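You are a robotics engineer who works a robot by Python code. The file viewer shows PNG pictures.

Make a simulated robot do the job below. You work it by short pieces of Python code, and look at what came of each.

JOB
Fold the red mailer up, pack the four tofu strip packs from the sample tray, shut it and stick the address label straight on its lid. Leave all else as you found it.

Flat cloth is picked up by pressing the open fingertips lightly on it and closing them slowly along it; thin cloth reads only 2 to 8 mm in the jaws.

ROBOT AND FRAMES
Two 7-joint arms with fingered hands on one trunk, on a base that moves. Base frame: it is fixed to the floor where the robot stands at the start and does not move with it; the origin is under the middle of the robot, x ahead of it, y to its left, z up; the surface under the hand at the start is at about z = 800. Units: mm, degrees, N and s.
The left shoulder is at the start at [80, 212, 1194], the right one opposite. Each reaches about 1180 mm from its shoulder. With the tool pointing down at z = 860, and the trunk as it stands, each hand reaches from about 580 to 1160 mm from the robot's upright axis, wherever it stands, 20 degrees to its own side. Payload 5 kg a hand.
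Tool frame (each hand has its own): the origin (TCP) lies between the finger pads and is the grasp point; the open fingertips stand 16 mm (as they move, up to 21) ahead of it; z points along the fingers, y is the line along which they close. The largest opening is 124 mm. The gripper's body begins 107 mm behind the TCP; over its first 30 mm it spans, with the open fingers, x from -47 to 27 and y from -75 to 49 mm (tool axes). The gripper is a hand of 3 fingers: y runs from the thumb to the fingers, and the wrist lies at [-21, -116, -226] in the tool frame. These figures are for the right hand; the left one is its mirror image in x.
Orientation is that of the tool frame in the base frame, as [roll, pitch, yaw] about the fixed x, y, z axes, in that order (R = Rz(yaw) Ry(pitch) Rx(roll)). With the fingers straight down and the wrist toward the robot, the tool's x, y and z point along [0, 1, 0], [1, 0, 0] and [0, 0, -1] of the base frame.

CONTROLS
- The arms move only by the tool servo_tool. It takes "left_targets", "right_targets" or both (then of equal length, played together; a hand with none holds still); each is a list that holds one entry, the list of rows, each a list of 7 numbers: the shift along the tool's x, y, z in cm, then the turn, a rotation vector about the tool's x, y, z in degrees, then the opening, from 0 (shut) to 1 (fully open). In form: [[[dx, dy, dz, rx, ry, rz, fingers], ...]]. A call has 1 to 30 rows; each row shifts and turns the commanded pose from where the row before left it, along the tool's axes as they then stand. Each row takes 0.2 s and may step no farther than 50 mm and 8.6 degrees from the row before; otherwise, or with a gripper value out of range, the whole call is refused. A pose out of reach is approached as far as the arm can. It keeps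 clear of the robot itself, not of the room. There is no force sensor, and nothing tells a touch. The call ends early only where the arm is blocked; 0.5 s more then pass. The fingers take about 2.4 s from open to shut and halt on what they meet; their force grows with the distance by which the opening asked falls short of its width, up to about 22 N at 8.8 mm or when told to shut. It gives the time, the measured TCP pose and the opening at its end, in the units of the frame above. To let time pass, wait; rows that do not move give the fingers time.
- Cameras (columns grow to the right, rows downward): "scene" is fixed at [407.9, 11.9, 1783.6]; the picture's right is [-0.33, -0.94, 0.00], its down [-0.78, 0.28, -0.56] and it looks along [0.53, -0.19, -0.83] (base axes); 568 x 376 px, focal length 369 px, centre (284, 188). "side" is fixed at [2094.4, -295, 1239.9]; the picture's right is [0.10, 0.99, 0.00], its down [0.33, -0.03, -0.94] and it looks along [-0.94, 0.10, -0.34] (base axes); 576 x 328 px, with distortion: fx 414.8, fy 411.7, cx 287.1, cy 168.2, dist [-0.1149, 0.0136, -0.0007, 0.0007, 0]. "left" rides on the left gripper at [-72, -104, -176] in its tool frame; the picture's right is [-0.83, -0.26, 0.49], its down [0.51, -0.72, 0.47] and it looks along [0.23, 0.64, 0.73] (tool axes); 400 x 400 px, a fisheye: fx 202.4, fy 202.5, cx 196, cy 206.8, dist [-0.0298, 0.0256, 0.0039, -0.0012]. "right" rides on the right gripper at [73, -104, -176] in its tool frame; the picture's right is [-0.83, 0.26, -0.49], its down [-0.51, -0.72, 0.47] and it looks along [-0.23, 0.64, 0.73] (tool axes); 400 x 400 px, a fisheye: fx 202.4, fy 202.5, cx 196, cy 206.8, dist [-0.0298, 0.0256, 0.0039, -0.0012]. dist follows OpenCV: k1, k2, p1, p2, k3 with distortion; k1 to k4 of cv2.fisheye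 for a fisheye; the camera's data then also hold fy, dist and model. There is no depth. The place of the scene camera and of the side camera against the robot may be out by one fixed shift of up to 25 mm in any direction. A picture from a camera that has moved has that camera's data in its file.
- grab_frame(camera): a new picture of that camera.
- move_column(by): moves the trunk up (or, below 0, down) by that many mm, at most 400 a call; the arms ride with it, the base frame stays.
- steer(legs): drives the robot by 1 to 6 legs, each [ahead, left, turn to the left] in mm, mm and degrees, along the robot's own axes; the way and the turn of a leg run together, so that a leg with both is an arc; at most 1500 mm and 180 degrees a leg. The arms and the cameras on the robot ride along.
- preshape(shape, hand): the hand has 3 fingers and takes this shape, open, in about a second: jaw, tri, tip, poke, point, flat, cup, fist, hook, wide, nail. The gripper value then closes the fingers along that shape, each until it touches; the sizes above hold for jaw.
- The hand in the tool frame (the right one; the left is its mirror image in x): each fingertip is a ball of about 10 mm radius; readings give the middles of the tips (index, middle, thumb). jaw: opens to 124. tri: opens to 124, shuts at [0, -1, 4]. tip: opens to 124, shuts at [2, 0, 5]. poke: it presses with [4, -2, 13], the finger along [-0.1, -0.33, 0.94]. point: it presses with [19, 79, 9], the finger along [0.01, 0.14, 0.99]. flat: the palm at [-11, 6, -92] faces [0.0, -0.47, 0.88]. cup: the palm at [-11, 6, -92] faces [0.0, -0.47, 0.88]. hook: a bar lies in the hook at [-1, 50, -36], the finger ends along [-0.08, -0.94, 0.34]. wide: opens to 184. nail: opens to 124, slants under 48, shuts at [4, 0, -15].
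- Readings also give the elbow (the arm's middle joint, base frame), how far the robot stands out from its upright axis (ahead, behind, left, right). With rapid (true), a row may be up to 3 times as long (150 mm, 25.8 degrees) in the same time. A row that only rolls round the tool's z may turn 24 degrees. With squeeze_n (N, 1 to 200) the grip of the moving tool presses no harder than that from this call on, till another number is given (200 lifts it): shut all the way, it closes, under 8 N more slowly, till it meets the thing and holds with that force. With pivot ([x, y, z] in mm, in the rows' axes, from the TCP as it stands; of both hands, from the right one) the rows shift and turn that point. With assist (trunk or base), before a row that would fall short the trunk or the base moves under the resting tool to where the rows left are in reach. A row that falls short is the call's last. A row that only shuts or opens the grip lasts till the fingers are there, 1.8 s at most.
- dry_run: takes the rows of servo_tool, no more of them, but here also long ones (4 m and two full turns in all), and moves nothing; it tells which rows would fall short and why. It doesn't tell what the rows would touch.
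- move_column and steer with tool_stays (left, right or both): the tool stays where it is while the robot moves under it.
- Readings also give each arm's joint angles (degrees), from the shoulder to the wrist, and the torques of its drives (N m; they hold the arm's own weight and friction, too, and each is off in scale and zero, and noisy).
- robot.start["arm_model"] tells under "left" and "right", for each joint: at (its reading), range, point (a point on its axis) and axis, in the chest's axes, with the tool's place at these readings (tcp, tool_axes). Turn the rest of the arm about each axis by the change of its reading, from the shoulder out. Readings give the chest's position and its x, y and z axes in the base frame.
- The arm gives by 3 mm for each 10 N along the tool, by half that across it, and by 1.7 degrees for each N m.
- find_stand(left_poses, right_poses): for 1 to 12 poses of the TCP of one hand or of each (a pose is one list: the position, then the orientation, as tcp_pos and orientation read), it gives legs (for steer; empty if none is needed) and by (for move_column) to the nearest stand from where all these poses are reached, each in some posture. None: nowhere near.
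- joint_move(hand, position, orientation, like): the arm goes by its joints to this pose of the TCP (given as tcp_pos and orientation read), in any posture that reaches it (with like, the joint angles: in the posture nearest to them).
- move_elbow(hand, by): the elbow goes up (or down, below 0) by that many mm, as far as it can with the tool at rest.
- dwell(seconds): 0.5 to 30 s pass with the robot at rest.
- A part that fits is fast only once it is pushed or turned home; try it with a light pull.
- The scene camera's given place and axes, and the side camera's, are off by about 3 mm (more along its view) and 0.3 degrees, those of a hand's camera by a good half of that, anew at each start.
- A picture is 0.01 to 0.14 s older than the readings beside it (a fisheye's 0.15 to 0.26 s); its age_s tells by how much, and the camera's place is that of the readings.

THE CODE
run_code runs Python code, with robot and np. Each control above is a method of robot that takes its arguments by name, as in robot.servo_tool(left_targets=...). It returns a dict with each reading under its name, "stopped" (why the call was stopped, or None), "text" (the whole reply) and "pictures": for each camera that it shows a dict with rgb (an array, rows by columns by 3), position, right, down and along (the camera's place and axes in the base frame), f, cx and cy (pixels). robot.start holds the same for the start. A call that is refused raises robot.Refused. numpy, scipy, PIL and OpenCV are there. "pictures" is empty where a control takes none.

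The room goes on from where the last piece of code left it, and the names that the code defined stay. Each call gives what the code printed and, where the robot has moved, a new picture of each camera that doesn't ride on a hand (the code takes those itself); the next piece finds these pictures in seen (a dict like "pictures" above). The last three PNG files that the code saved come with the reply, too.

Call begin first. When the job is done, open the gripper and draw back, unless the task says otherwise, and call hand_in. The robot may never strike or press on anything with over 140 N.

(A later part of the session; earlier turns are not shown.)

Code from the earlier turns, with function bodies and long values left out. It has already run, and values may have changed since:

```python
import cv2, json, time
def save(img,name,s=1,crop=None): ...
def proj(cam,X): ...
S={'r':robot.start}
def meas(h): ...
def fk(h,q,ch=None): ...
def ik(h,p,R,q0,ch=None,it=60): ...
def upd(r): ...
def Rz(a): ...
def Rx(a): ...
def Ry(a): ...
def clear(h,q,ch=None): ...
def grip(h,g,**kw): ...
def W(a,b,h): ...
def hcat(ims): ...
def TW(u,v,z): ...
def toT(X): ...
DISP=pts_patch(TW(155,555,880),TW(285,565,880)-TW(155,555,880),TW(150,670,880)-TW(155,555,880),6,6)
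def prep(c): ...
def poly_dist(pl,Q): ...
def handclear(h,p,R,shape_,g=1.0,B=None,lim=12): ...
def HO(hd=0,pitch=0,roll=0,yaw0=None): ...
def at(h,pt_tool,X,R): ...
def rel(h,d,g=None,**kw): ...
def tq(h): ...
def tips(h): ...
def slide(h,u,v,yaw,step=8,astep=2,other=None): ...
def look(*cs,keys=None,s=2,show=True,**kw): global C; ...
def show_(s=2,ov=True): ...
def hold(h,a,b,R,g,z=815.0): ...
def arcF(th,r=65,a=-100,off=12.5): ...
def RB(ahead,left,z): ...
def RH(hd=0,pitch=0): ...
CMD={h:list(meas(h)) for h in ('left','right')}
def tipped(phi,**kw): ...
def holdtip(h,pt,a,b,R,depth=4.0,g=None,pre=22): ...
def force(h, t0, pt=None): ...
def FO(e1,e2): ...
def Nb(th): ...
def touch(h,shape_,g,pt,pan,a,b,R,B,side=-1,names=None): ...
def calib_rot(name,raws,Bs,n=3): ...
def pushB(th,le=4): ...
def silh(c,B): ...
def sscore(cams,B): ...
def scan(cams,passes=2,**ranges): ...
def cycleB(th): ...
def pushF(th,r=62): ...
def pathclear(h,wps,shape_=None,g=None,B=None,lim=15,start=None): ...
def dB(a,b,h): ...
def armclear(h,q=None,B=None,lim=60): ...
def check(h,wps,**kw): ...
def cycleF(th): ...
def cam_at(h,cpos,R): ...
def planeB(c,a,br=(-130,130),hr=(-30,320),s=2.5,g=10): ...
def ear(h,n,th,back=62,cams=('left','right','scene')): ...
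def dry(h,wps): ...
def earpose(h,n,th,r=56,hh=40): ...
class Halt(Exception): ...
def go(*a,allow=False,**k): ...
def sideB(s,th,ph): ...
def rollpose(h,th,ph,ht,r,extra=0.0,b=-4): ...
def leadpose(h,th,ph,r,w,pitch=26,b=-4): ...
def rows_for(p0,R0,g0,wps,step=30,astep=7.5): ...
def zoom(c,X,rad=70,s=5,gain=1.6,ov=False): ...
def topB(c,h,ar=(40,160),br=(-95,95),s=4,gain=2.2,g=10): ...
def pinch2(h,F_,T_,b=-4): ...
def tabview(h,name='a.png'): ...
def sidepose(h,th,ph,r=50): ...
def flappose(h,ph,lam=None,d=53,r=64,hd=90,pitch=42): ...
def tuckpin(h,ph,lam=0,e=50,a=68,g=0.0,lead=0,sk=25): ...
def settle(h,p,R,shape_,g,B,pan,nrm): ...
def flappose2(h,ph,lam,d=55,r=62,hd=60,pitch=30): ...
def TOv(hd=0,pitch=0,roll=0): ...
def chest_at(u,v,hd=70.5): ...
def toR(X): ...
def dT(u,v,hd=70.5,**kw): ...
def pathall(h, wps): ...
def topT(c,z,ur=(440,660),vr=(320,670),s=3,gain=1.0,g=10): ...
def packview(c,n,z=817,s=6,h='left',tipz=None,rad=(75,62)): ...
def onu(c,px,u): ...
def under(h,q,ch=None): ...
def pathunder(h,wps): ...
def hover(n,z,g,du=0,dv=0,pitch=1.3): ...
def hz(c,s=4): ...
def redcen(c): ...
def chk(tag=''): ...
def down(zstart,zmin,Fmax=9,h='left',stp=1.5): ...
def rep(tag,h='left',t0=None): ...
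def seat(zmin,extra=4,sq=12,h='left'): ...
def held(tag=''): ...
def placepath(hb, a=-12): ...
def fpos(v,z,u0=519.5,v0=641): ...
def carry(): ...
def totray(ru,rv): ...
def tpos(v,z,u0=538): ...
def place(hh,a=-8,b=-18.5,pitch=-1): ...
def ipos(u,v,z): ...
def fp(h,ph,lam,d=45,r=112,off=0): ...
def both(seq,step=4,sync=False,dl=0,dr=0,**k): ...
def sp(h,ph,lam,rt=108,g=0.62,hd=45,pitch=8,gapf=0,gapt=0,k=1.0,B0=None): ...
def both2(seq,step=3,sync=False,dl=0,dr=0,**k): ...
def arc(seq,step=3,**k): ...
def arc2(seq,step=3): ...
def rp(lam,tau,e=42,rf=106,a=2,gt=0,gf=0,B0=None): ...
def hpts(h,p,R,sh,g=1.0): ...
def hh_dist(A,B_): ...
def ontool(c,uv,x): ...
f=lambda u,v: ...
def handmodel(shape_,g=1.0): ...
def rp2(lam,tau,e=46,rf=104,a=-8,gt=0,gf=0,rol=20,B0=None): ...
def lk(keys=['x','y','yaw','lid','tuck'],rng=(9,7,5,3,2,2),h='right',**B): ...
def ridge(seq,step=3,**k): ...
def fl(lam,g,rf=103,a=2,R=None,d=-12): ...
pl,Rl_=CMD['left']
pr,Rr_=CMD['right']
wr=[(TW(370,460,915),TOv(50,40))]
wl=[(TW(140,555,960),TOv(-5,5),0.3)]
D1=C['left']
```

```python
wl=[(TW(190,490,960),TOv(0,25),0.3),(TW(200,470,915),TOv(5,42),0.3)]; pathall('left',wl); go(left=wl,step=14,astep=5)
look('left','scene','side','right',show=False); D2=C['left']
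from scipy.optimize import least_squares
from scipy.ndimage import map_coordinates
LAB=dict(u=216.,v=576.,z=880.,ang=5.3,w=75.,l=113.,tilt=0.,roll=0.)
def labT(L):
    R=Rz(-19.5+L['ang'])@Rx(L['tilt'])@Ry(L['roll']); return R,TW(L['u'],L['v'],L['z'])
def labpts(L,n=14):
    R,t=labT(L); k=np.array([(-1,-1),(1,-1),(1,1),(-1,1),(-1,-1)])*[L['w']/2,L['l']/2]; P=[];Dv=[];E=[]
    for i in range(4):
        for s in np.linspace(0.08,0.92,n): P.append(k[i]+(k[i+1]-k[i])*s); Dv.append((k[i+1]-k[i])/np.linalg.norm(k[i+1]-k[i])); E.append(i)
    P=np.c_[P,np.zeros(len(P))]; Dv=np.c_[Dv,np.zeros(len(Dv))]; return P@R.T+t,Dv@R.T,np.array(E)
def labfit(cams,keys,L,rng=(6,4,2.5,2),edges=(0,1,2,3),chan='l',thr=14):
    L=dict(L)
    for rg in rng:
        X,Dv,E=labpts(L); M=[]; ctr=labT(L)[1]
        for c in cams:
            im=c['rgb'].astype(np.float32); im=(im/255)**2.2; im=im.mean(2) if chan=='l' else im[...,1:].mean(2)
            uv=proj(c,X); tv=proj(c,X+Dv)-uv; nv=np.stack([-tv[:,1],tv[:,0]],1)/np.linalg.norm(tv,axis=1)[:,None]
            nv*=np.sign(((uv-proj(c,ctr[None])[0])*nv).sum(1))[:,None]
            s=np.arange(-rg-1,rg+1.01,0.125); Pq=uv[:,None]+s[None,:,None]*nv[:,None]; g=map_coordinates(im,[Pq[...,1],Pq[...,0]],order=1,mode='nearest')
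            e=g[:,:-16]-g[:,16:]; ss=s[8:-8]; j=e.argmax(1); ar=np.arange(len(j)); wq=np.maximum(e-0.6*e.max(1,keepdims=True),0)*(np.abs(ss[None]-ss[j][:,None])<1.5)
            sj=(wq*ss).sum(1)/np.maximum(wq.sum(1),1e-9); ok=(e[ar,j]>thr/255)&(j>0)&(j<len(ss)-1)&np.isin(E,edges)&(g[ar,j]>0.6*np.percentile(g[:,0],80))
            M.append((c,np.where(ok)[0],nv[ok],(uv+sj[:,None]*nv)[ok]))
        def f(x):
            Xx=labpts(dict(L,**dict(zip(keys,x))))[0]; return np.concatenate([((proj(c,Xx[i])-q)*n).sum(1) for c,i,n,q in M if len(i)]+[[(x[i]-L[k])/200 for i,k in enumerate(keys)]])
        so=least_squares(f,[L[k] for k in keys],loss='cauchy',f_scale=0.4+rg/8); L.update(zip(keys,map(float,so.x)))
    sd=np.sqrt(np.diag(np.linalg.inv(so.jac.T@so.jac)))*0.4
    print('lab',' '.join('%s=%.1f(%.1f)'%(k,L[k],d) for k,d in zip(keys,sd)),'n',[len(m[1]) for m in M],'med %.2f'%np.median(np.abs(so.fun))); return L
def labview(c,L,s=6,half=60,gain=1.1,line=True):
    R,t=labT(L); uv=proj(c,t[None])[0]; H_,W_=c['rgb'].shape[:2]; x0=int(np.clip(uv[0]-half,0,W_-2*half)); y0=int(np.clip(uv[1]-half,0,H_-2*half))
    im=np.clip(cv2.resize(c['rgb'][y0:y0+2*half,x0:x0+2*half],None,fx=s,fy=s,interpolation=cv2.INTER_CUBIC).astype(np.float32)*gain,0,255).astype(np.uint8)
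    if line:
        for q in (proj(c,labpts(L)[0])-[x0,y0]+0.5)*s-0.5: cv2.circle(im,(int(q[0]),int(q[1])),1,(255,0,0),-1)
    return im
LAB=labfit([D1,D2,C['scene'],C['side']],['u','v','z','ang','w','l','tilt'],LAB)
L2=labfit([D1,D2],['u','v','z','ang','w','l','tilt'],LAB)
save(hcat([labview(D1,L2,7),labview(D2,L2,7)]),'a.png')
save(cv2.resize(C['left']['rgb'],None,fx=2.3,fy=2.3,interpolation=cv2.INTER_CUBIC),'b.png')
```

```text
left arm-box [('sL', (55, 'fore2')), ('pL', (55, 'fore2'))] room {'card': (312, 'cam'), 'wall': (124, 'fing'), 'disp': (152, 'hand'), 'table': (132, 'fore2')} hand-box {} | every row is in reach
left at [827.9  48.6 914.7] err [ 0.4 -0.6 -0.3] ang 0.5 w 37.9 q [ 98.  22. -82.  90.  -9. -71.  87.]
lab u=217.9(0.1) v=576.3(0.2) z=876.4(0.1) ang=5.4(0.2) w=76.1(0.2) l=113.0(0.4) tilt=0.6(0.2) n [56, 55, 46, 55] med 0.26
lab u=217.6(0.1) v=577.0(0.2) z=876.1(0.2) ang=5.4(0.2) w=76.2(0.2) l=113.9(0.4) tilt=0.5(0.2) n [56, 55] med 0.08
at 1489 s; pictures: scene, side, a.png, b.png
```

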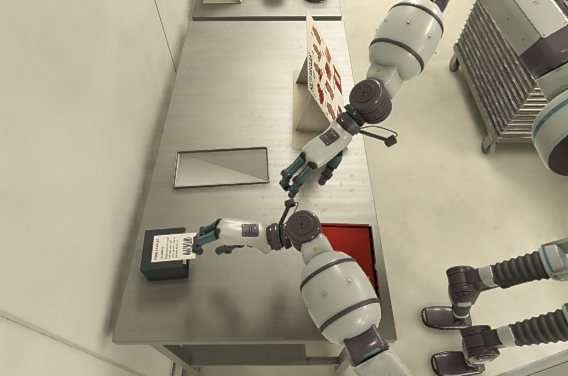

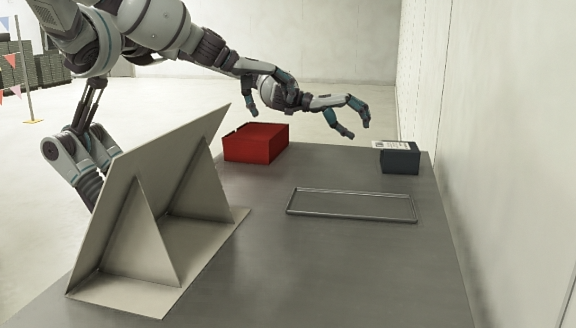

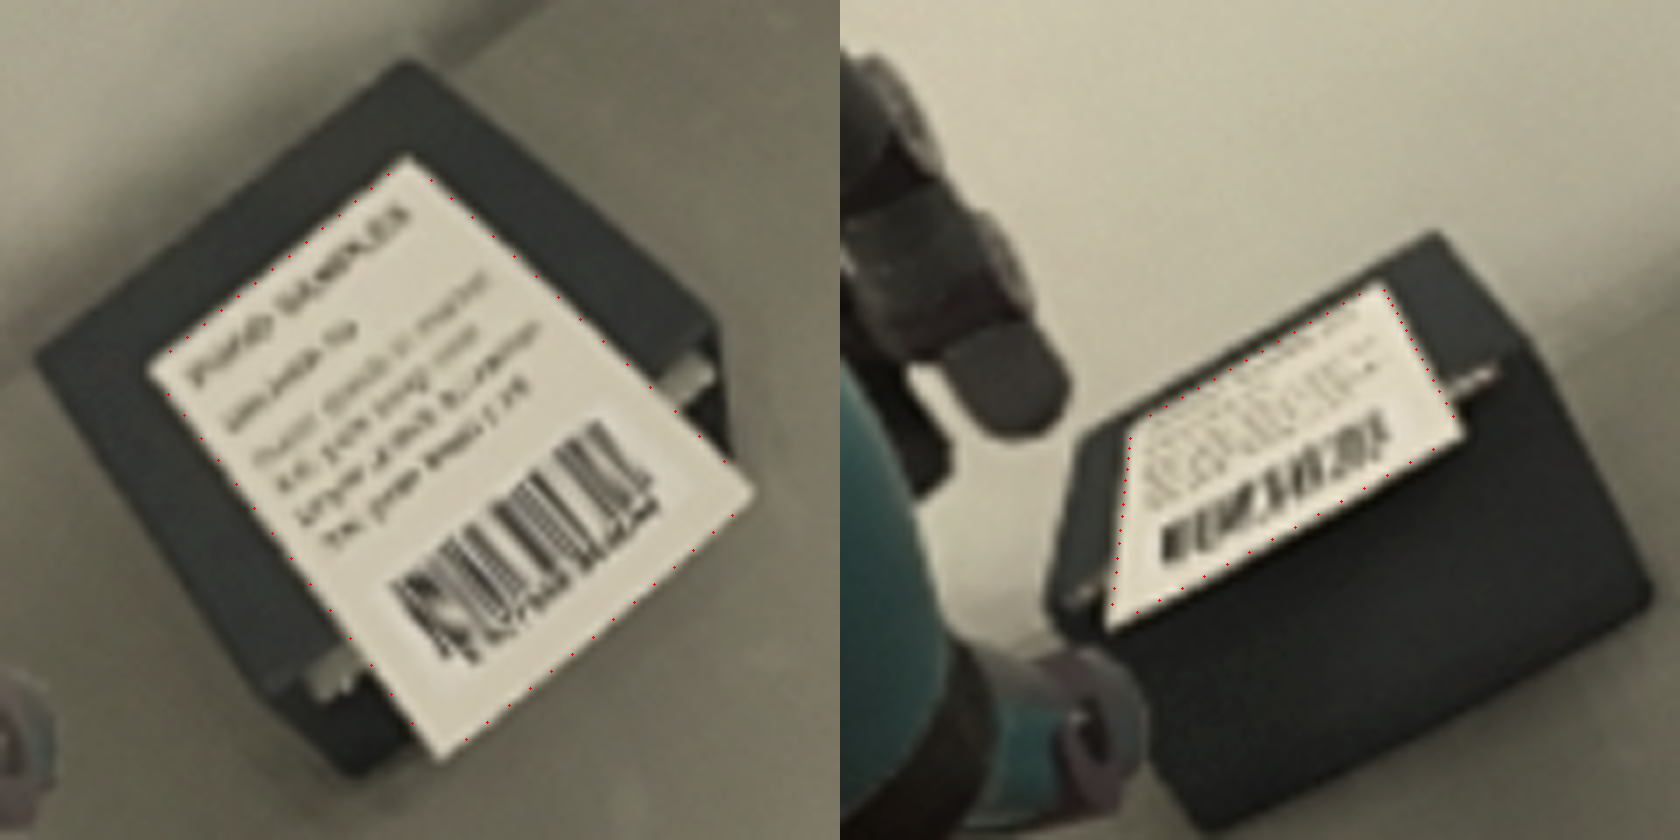

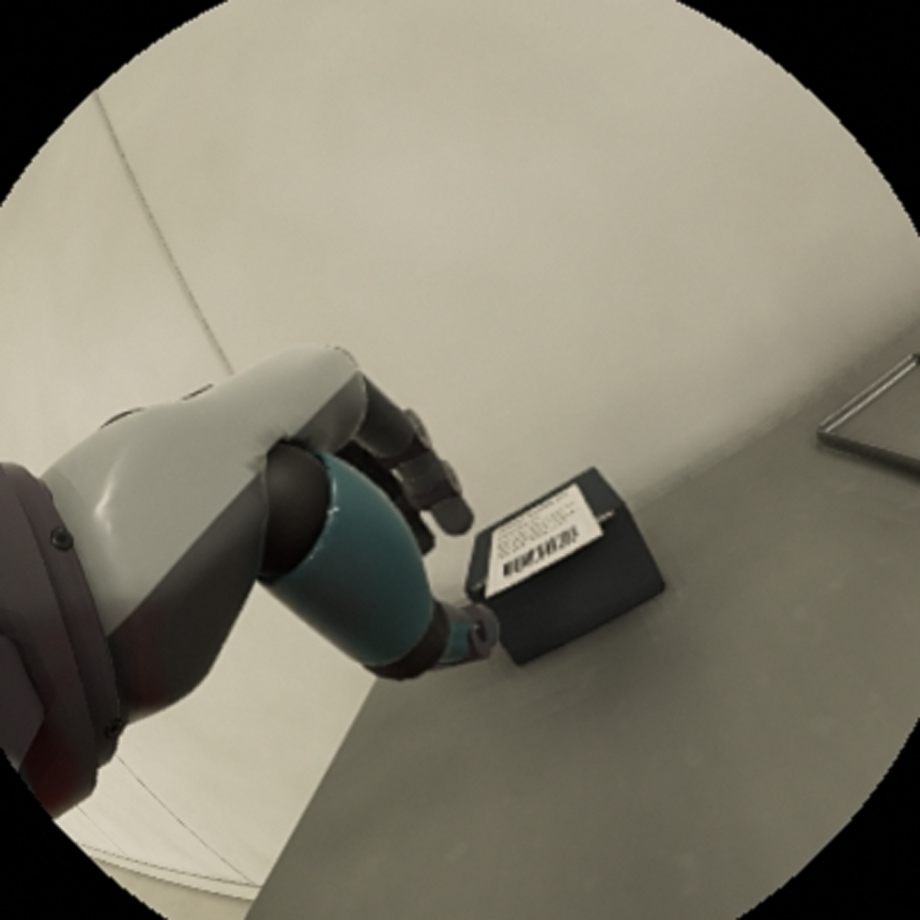

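```python
LAB=dict(L2,tilt=0.,w=76.2,l=114.0)
def LW(x,y,z=0,L=None):
    R,t=labT(LAB if L is None else L); return t+R@np.array([x,y,z],float)
print(S['r']['left_elbow'],toT(np.array(S['r']['left_elbow'])))
q0=np.array(S['r']['left_joint angles'],float)
for pit in (45,50,55,60):
    R=TOv(5.4,pit); p=LW(0,-57+13,0)
    q=q0.copy()
    for _ in range(4): q,e=ik('left',p,R,q)
    print(pit,np.round(q),sorted(armclear('left',q,None,120).items(),key=lambda x:x[1][0])[:2],clear('left',q)['table'],handclear('left',p,R,'jaw',0.2,None,80))
```

```text
[309.4, -238.1, 1022.8] [-192.4   26.1 1022.8]
45 [ 97.  15. -83.  74. -16. -64.  92.] [('B', (15, 'fore2')), ('lid', (16, 'fore2'))] (90, 'fore2') {'B': (51.6, 'wristT'), 'lid': (51.9, 'wristT'), 'eBR': (70.3, 'wristT'), 'dR': (67.7, 'wristT'), 'sR': (68.1, 'wristT'), 'pR': (66.5, 'wristT'), 'iR': (66.7, 'wristT'), 'TABLE': (46.1, 'thumbT')}
50 [ 96.  14. -84.  73. -23. -64.  96.] [('B', (-2, 'fore2')), ('lid', (-2, 'fore2'))] (72, 'fore2') {'B': (34.2, 'wristT'), 'lid': (34.9, 'wristT'), 'eBR': (54.8, 'wristT'), 'dR': (52.2, 'wristT'), 'sR': (53.0, 'wristT'), 'pR': (51.4, 'wristT'), 'iR': (51.3, 'wristT'), 'TABLE': (44.9, 'thumbT')}
55 [ 95.  14. -85.  72. -30. -65. 101.] [('B', (-21, 'fore2')), ('lid', (-21, 'fore2'))] (52, 'wrist') {'base': (70.5, 'wristT'), 'B': (20.7, 'wristT'), 'lid': (21.9, 'wristT'), 'eBR': (43.0, 'wristT'), 'dR': (40.6, 'wristT'), 'sR': (41.9, 'wristT'), 'pR': (40.4, 'wristT'), 'iR': (39.8, 'wristT'), 'TABLE': (43.9, 'thumbT')}
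60 [ 94.  14. -86.  71. -37. -66. 105.] [('B', (-39, 'fore2')), ('lid', (-39, 'fore2'))] (30, 'wrist') {'base': (52.0, 'wristT'), 'B': (13.4, 'wristT'), 'lid': (15.2, 'wristT'), 'eBR': (36.6, 'wristT'), 'dR': (34.6, 'wristT'), 'sR': (36.3, 'wristT'), 'pR': (35.0, 'wristT'), 'iR': (34.0, 'wristT'), 'TABLE': (25.4, 'wristT')}
at 1489 s; pictures: none, as the robot has not moved
```

```python
r=upd(robot.move_elbow(hand='left',by=280)); print(S['r']['left_joint angles'],toT(np.array(S['r']['left_elbow'])))
q0=np.array(S['r']['left_joint angles'],float)
print(sorted(armclear('left',q0,None,150).items(),key=lambda x:x[1][0])[:2])
for pit in (45,50,55,60):
    R=TOv(5.4,pit); p=LW(0,-57+13,0)
    q=q0.copy()
    for _ in range(4): q,e=ik('left',p,R,q)
    print(pit,np.round(q),sorted(armclear('left',q,None,120).items(),key=lambda x:x[1][0])[:2],clear('left',q)['table'],np.round(toT(fk('left',q)[2][3])))
```

```text
[136.5, 7.8, -137.8, 89.7, 17.2, -68.5, 132.5] [ -87.    67.5 1298.7]
[('B', (72, 'wrist')), ('lid', (73, 'wrist'))]
45 [ 129.    2. -139.   74.   15.  -64.  133.] [('B', (60, 'wrist')), ('lid', (60, 'wrist'))] (95, 'wrist') [ -44.   78. 1236.]
50 [ 128.    2. -140.   73.   10.  -68.  136.] [('B', (43, 'wrist')), ('lid', (43, 'wrist'))] (74, 'wrist') [ -39.   79. 1223.]
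55 [ 126.    1. -141.   72.    6.  -73.  138.] [('B', (29, 'wrist')), ('lid', (29, 'wrist'))] (52, 'wrist') [ -33.   79. 1210.]
60 [ 124.    0. -142.   71.    2.  -77.  141.] [('lid', (16, 'wrist')), ('B', (17, 'wrist'))] (30, 'wrist') [ -26.   79. 1194.]
at 1491 s; pictures: scene, side
```

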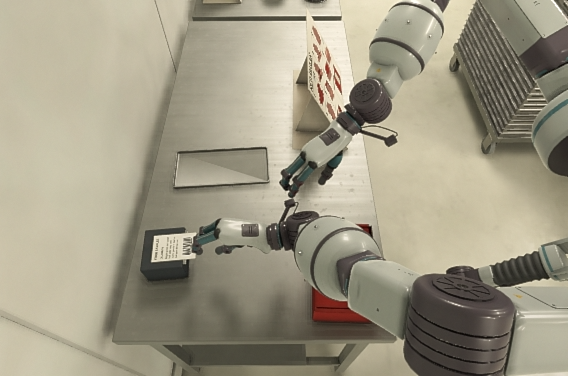

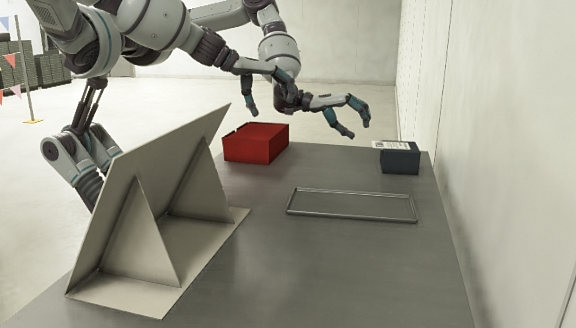

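```python
def lp(depth,dz=0,pit=52,x=3,g=None):
    R=TOv(LAB['ang'],pit); p=LW(x,-57+depth,dz)-R[:,2]*4.5; return (p,R) if g is None else (p,R,g)
w=[lp(-35,10,44,30/124),lp(-14,0,47,30/124)]; pathall('left',w+[lp(15)])
go(left=w,step=7,astep=3)
print(toT(np.array(S['r']['left_elbow'])),sorted(armclear('left',None,None,150).items(),key=lambda x:x[1][0])[:2])
look('left','scene','side','right',show=False); D3=C['left']
L3=labfit([D3],['u','v','z','ang'],LAB)
Rr,t=labT(L3); print(np.round((tips('left')-t)@Rr+[0,57,0],1))
save(hcat([labview(D3,L3,7),labview(C['side'],LAB,12,35,line=False)]),'a.png')
```

```text
left arm-box [('B', (33, 'wrist')), ('lid', (33, 'wrist'))] room {'card': (286, 'cam'), 'wall': (152, 'fing'), 'disp': (94, 'hand'), 'table': (68, 'wrist')} hand-box {'B': (24.9, 'wristT', 1), 'lid': (24.7, 'wristT', 1)} | every row is in reach
left at [862.7  72.  879.7] err [ 0.7 -0.1  0.5] ang 0.3 w 37.9 q [ 120.   11. -121.   79.    2.  -72.  120.]
[-104.8   76.8 1171.4] [('B', (32, 'wrist')), ('lid', (32, 'wrist'))]
lab u=218.4(0.5) v=573.3(1.8) z=876.4(0.4) ang=5.7(0.4) n [44] med 0.08
[[  8.9   9.4  20.5]
 [-14.8   8.5  22.7]
 [  0.8 -30.3 -20.9]]
at 1494 s; pictures: scene, side, a.png
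```

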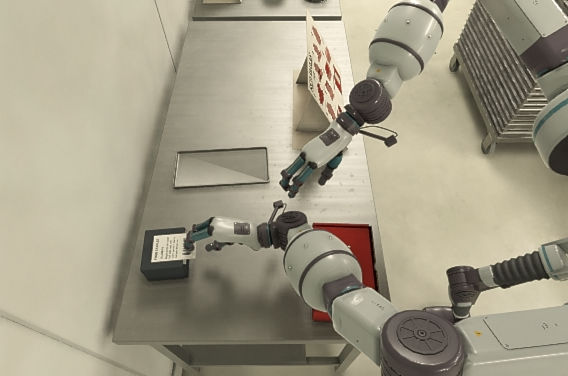

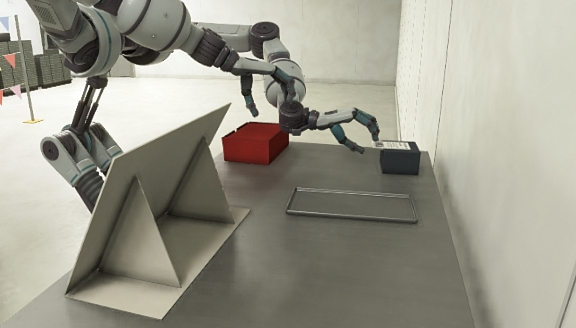

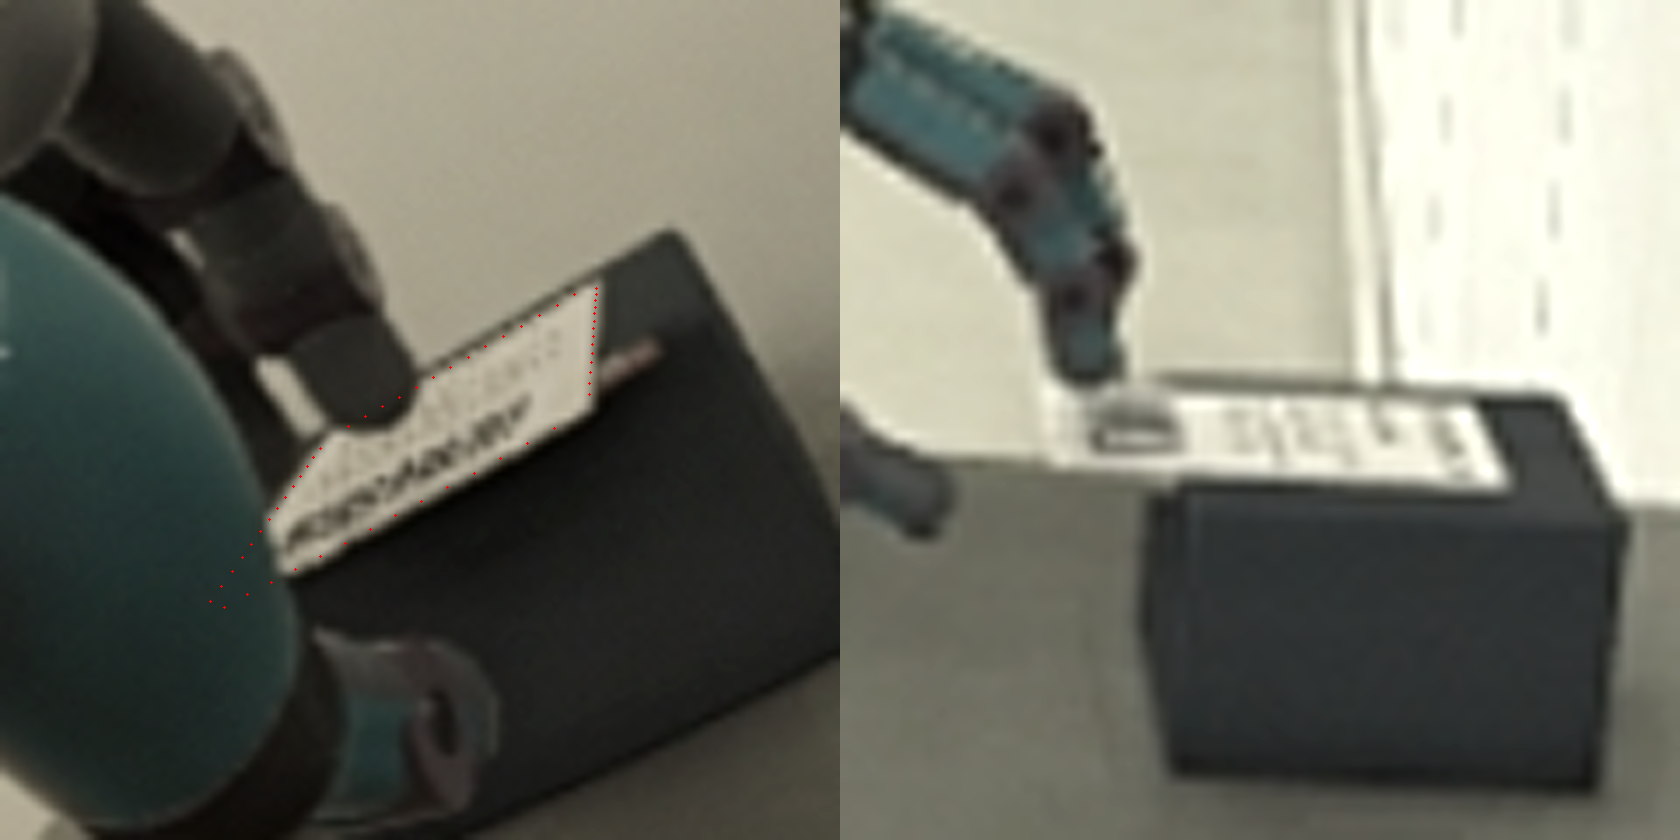

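```python
LAB.update(u=218.0,v=576.0,z=876.3,ang=5.5)
print(grip('left',22/124))
w=[lp(0,0,51,22/124),lp(15,0,55,22/124)]; pathall('left',w)
go(left=w,step=4,astep=2)
print(toT(np.array(S['r']['left_elbow'])),sorted(armclear('left',None,None,150).items(),key=lambda x:x[1][0])[:2])
look('left','scene','side',show=False); D4=C['left']
L3=labfit([D4],['u','z','ang'],LAB,edges=(0,1))
Rr,t=labT(LAB); print(np.round((tips('left')-t)@Rr+[0,57,0],1))
save(hcat([labview(D4,LAB,7),labview(C['side'],LAB,12,35,line=False)]),'a.png')
```

```text
22.1
left arm-box [('B', (26, 'wrist')), ('lid', (26, 'wrist'))] room {'card': (293, 'cam'), 'wall': (156, 'fing'), 'disp': (95, 'hand'), 'table': (55, 'wrist')} hand-box {'B': (18.6, 'wristT', 0), 'lid': (19.0, 'wristT', 0), 'eBR': (40.0, 'wristT', 0), 'dR': (36.8, 'wristT', 0), 'sR': (38.4, 'wristT', 0), 'pR': (36.0, 'wristT', 0), 'iR': (35.9, 'wristT', 0)} | every row is in reach
left at [869.3 100.5 877. ] err [ 0.3  1.7 -1.9] ang 0.3 w 22.1 q [ 113.   11. -116.   73.  -12.  -72.  120.]
[-108.5   68.4 1119.2] [('B', (19, 'fore2')), ('lid', (19, 'fore2'))]
lab u=219.1(0.6) z=877.2(0.3) ang=5.5(0.5) n [18] med 0.08
[[  8.7  27.2  14.7]
 [-14.6  28.3  16. ]
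 [ -0.    1.4 -19.2]]
at 1499 s; pictures: scene, side, a.png
```

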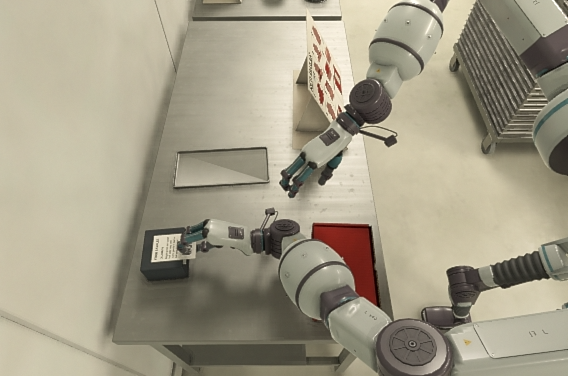

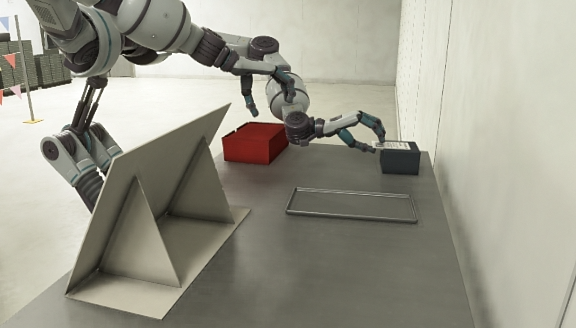

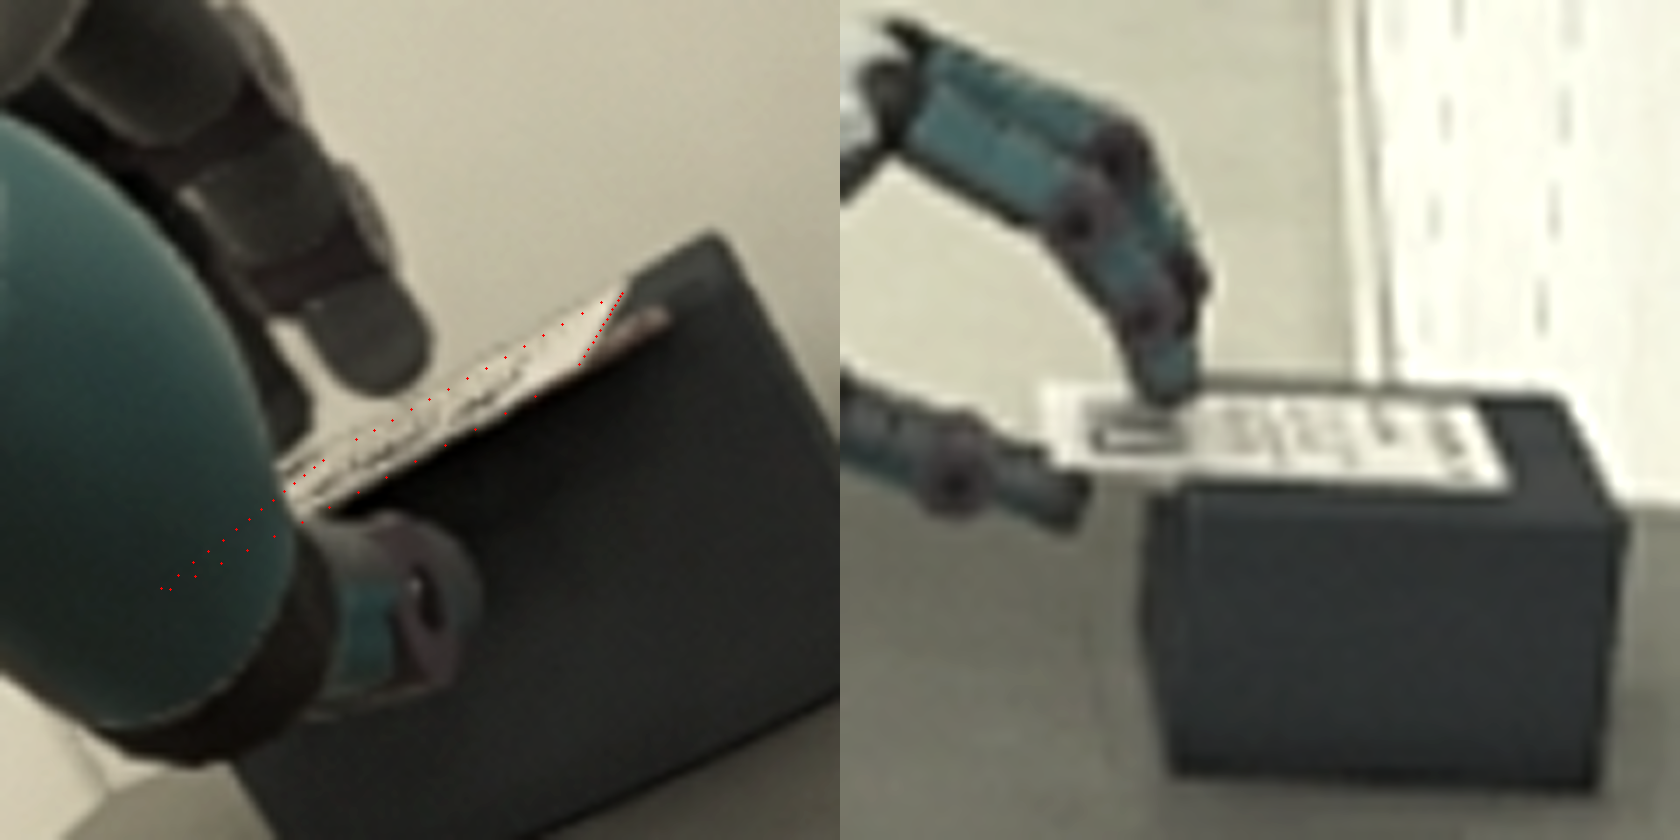

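```python
go(left=[lp(18.5,4.5,55,22/124)],step=2,sync=False,quiet=True)
print(grip('left',9/124,squeeze_n=10)); upd(robot.dwell(seconds=0.5))
print(np.round((tips('left')-t)@Rr+[0,57,0],1))
print(grip('left',0,squeeze_n=10))
look('left','scene','side',show=False); D4=C['left']
print(S['r']['left_gripper_width']); print(np.round((tips('left')-t)@Rr+[0,57,0],1))
save(hcat([labview(D4,LAB,7),labview(C['side'],LAB,12,35,line=False)]),'a.png')
```

```text
8.4
[[  7.6  26.3  13.5]
 [-15.3  26.3  14.7]
 [  0.3   8.9  -9.7]]
2.7
2.4
[[  9.5  26.   12.5]
 [-15.8  26.6  15.2]
 [  1.1  12.   -3.7]]
at 1503 s; pictures: scene, side, a.png
```

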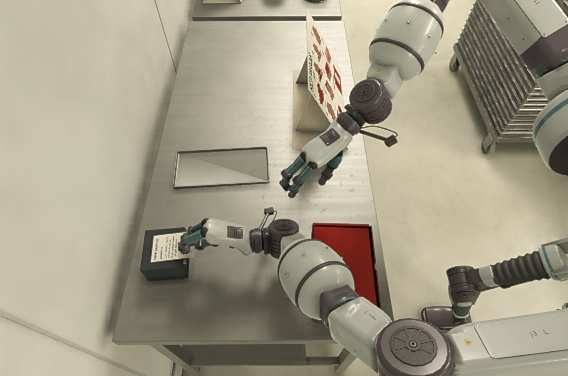

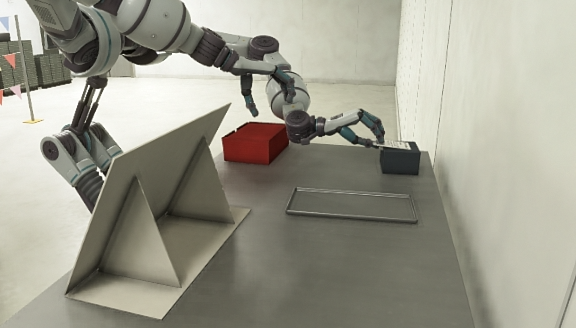

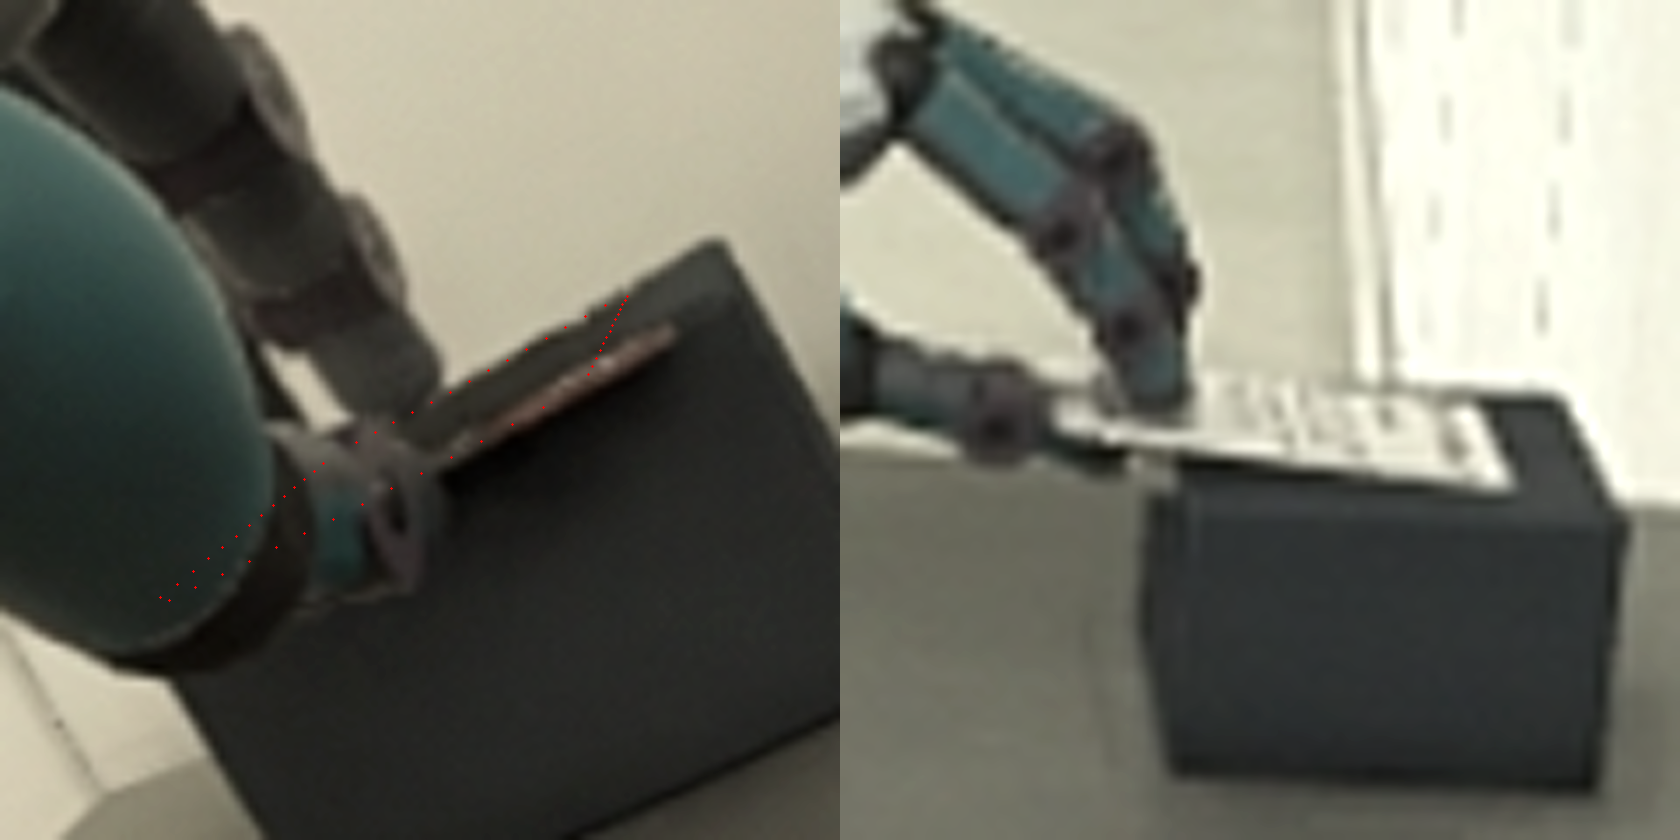

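```python
go(left=[lp(20,14,55,g=0),lp(22.5,25,55,g=0)],step=3,sync=False,quiet=True)
look('left','scene','side','right',show=False); D4=C['left']
print(S['r']['left_gripper_width']); print(np.round((tips('left')-t)@Rr+[0,57,0],1))
save(hcat([labview(D4,LAB,7,line=False),labview(C['side'],LAB,12,35,line=False)]),'a.png')
save(hcat([labview(C['scene'],LAB,12,35,line=False),labview(C['right'],LAB,12,35,line=False)]),'b.png')
```

```text
2.9
[[ 11.8  25.2  31. ]
 [-12.6  26.3  32.6]
 [  3.8  14.8  18.1]]
at 1505 s; pictures: scene, side, a.png, b.png
```

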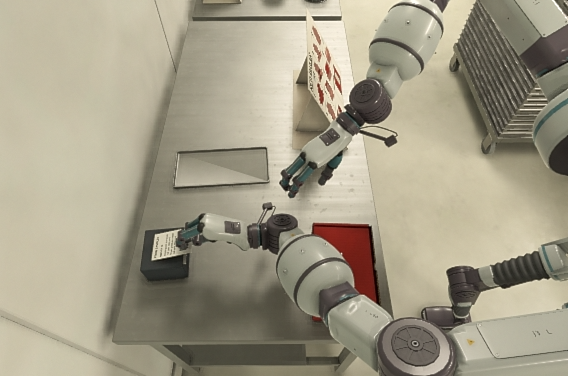

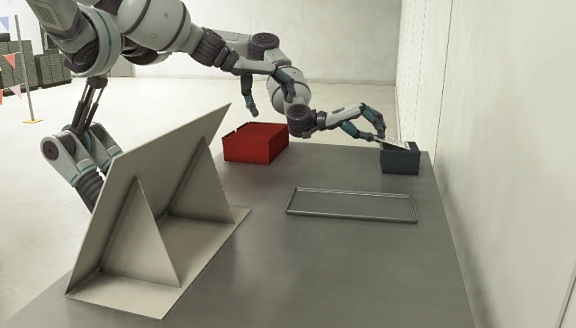

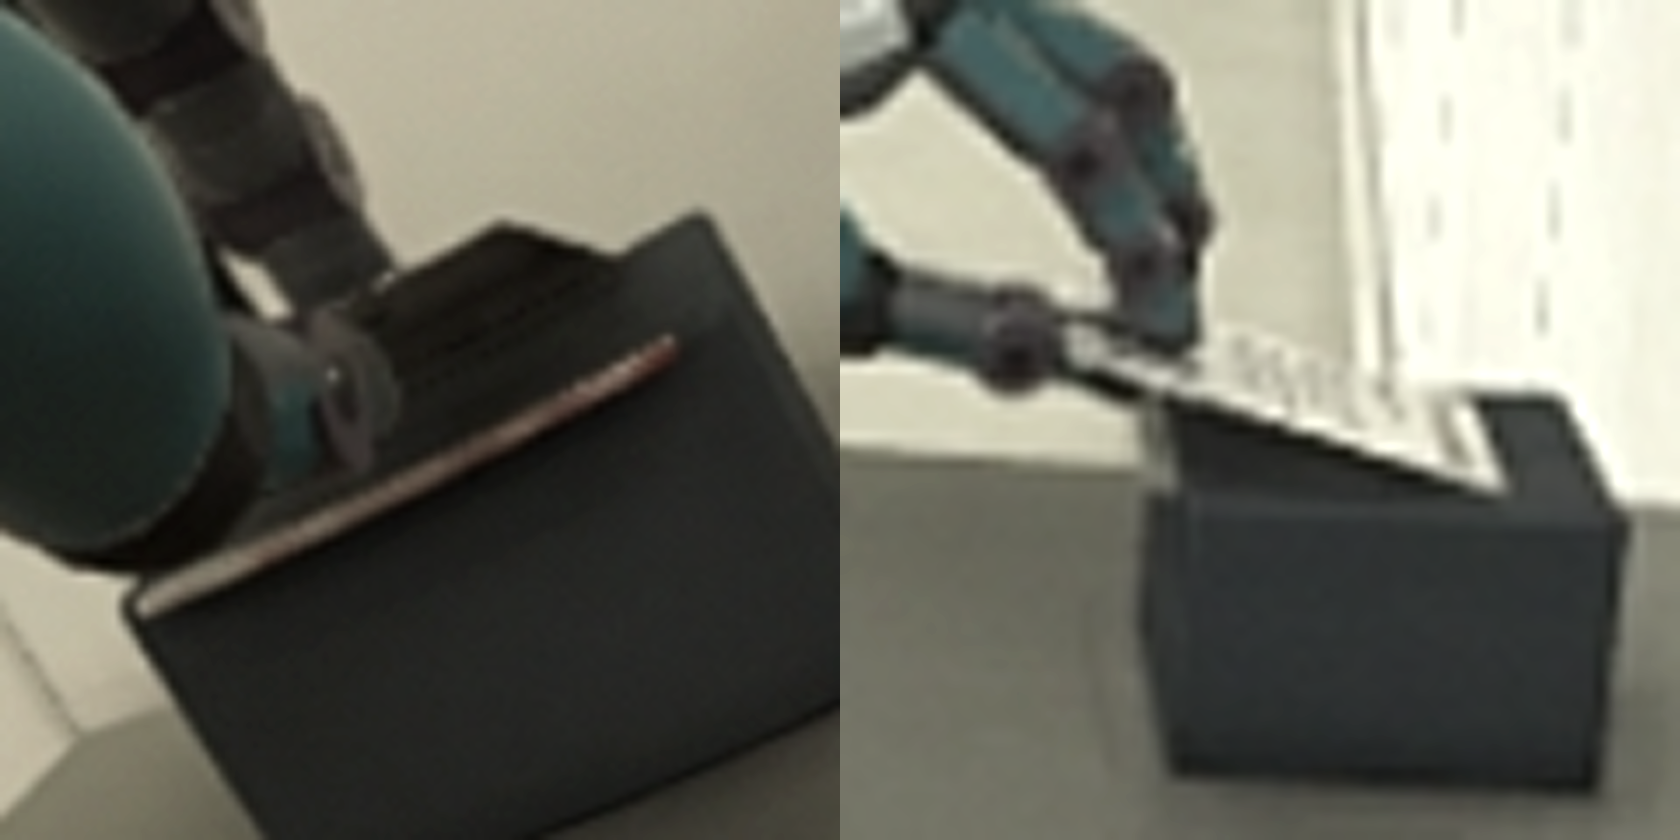

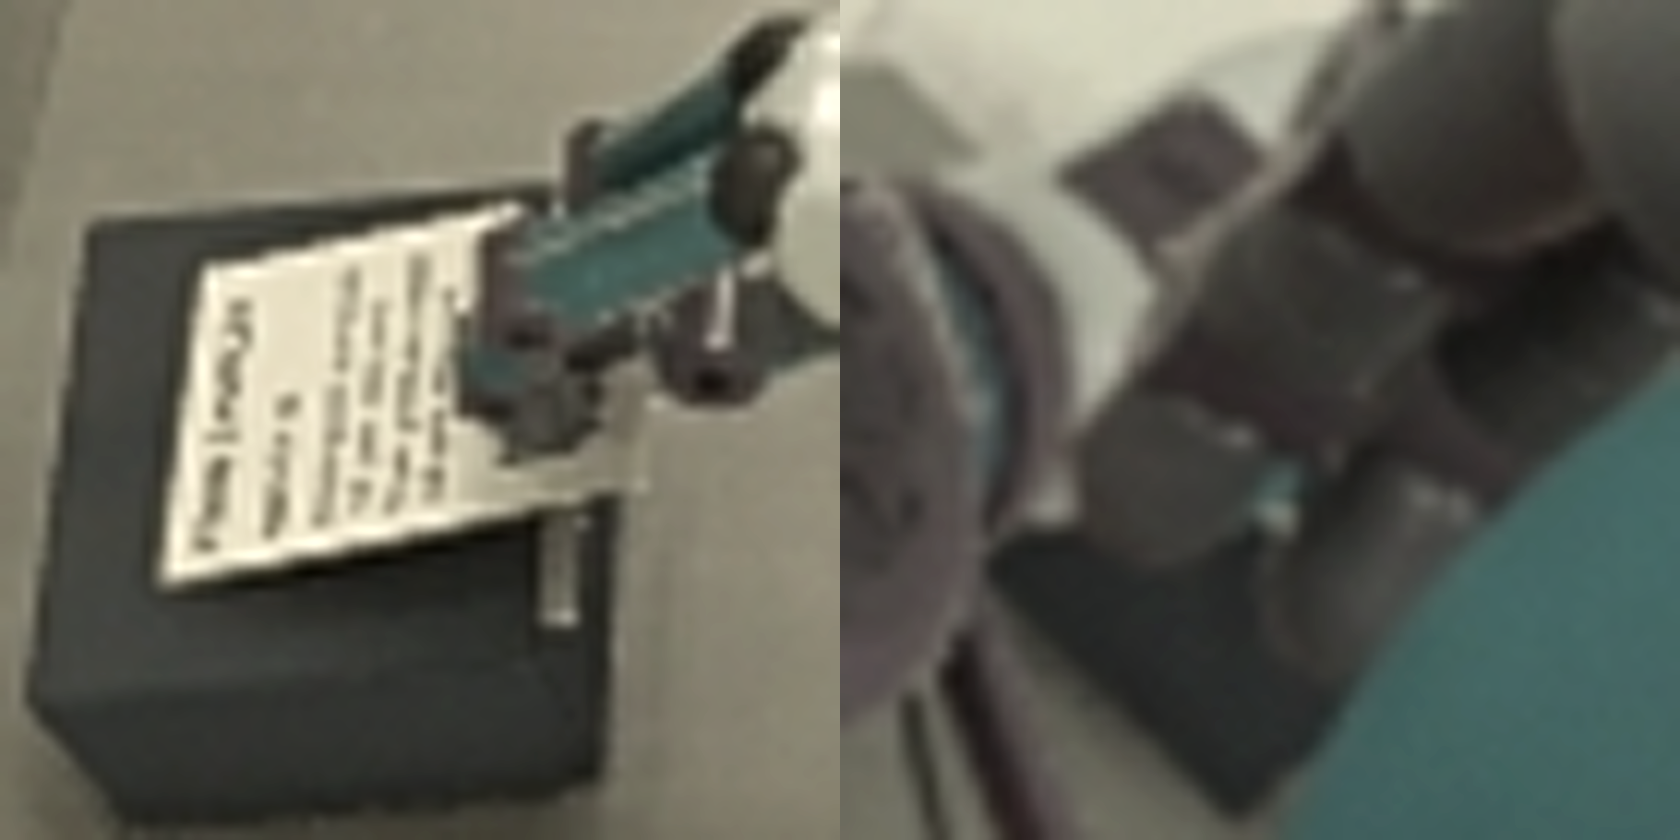

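```python
go(left=[lp(26,40,58,g=0),lp(28,60,62,g=0),lp(26,85,64,g=0)],step=4,astep=2,sync=False,quiet=True)
look('left','scene','side',show=False); D4=C['left']
print(S['r']['left_gripper_width']); print(np.round((tips('left')-t)@Rr+[0,57,0],1), S['r']['left_fingertips'])
LL=dict(LAB,z=LAB['z']+50)
save(hcat([labview(D4,dict(LL,z=LAB['z']+70),7,line=False),labview(C['side'],LL,12,35,line=False)]),'a.png')
save(hcat([labview(C['scene'],LL,12,35,line=False)]),'b.png')
```

```text
3.0
[[ 10.5  27.6  90.4]
 [-13.4  28.5  94.4]
 [  2.1  19.8  79. ]] [[-7.8, 5.5, 4.3], [16.1, 9.5, 3.3], [0.6, -8.2, 2.2]]
at 1509 s; pictures: scene, side, a.png, b.png
```

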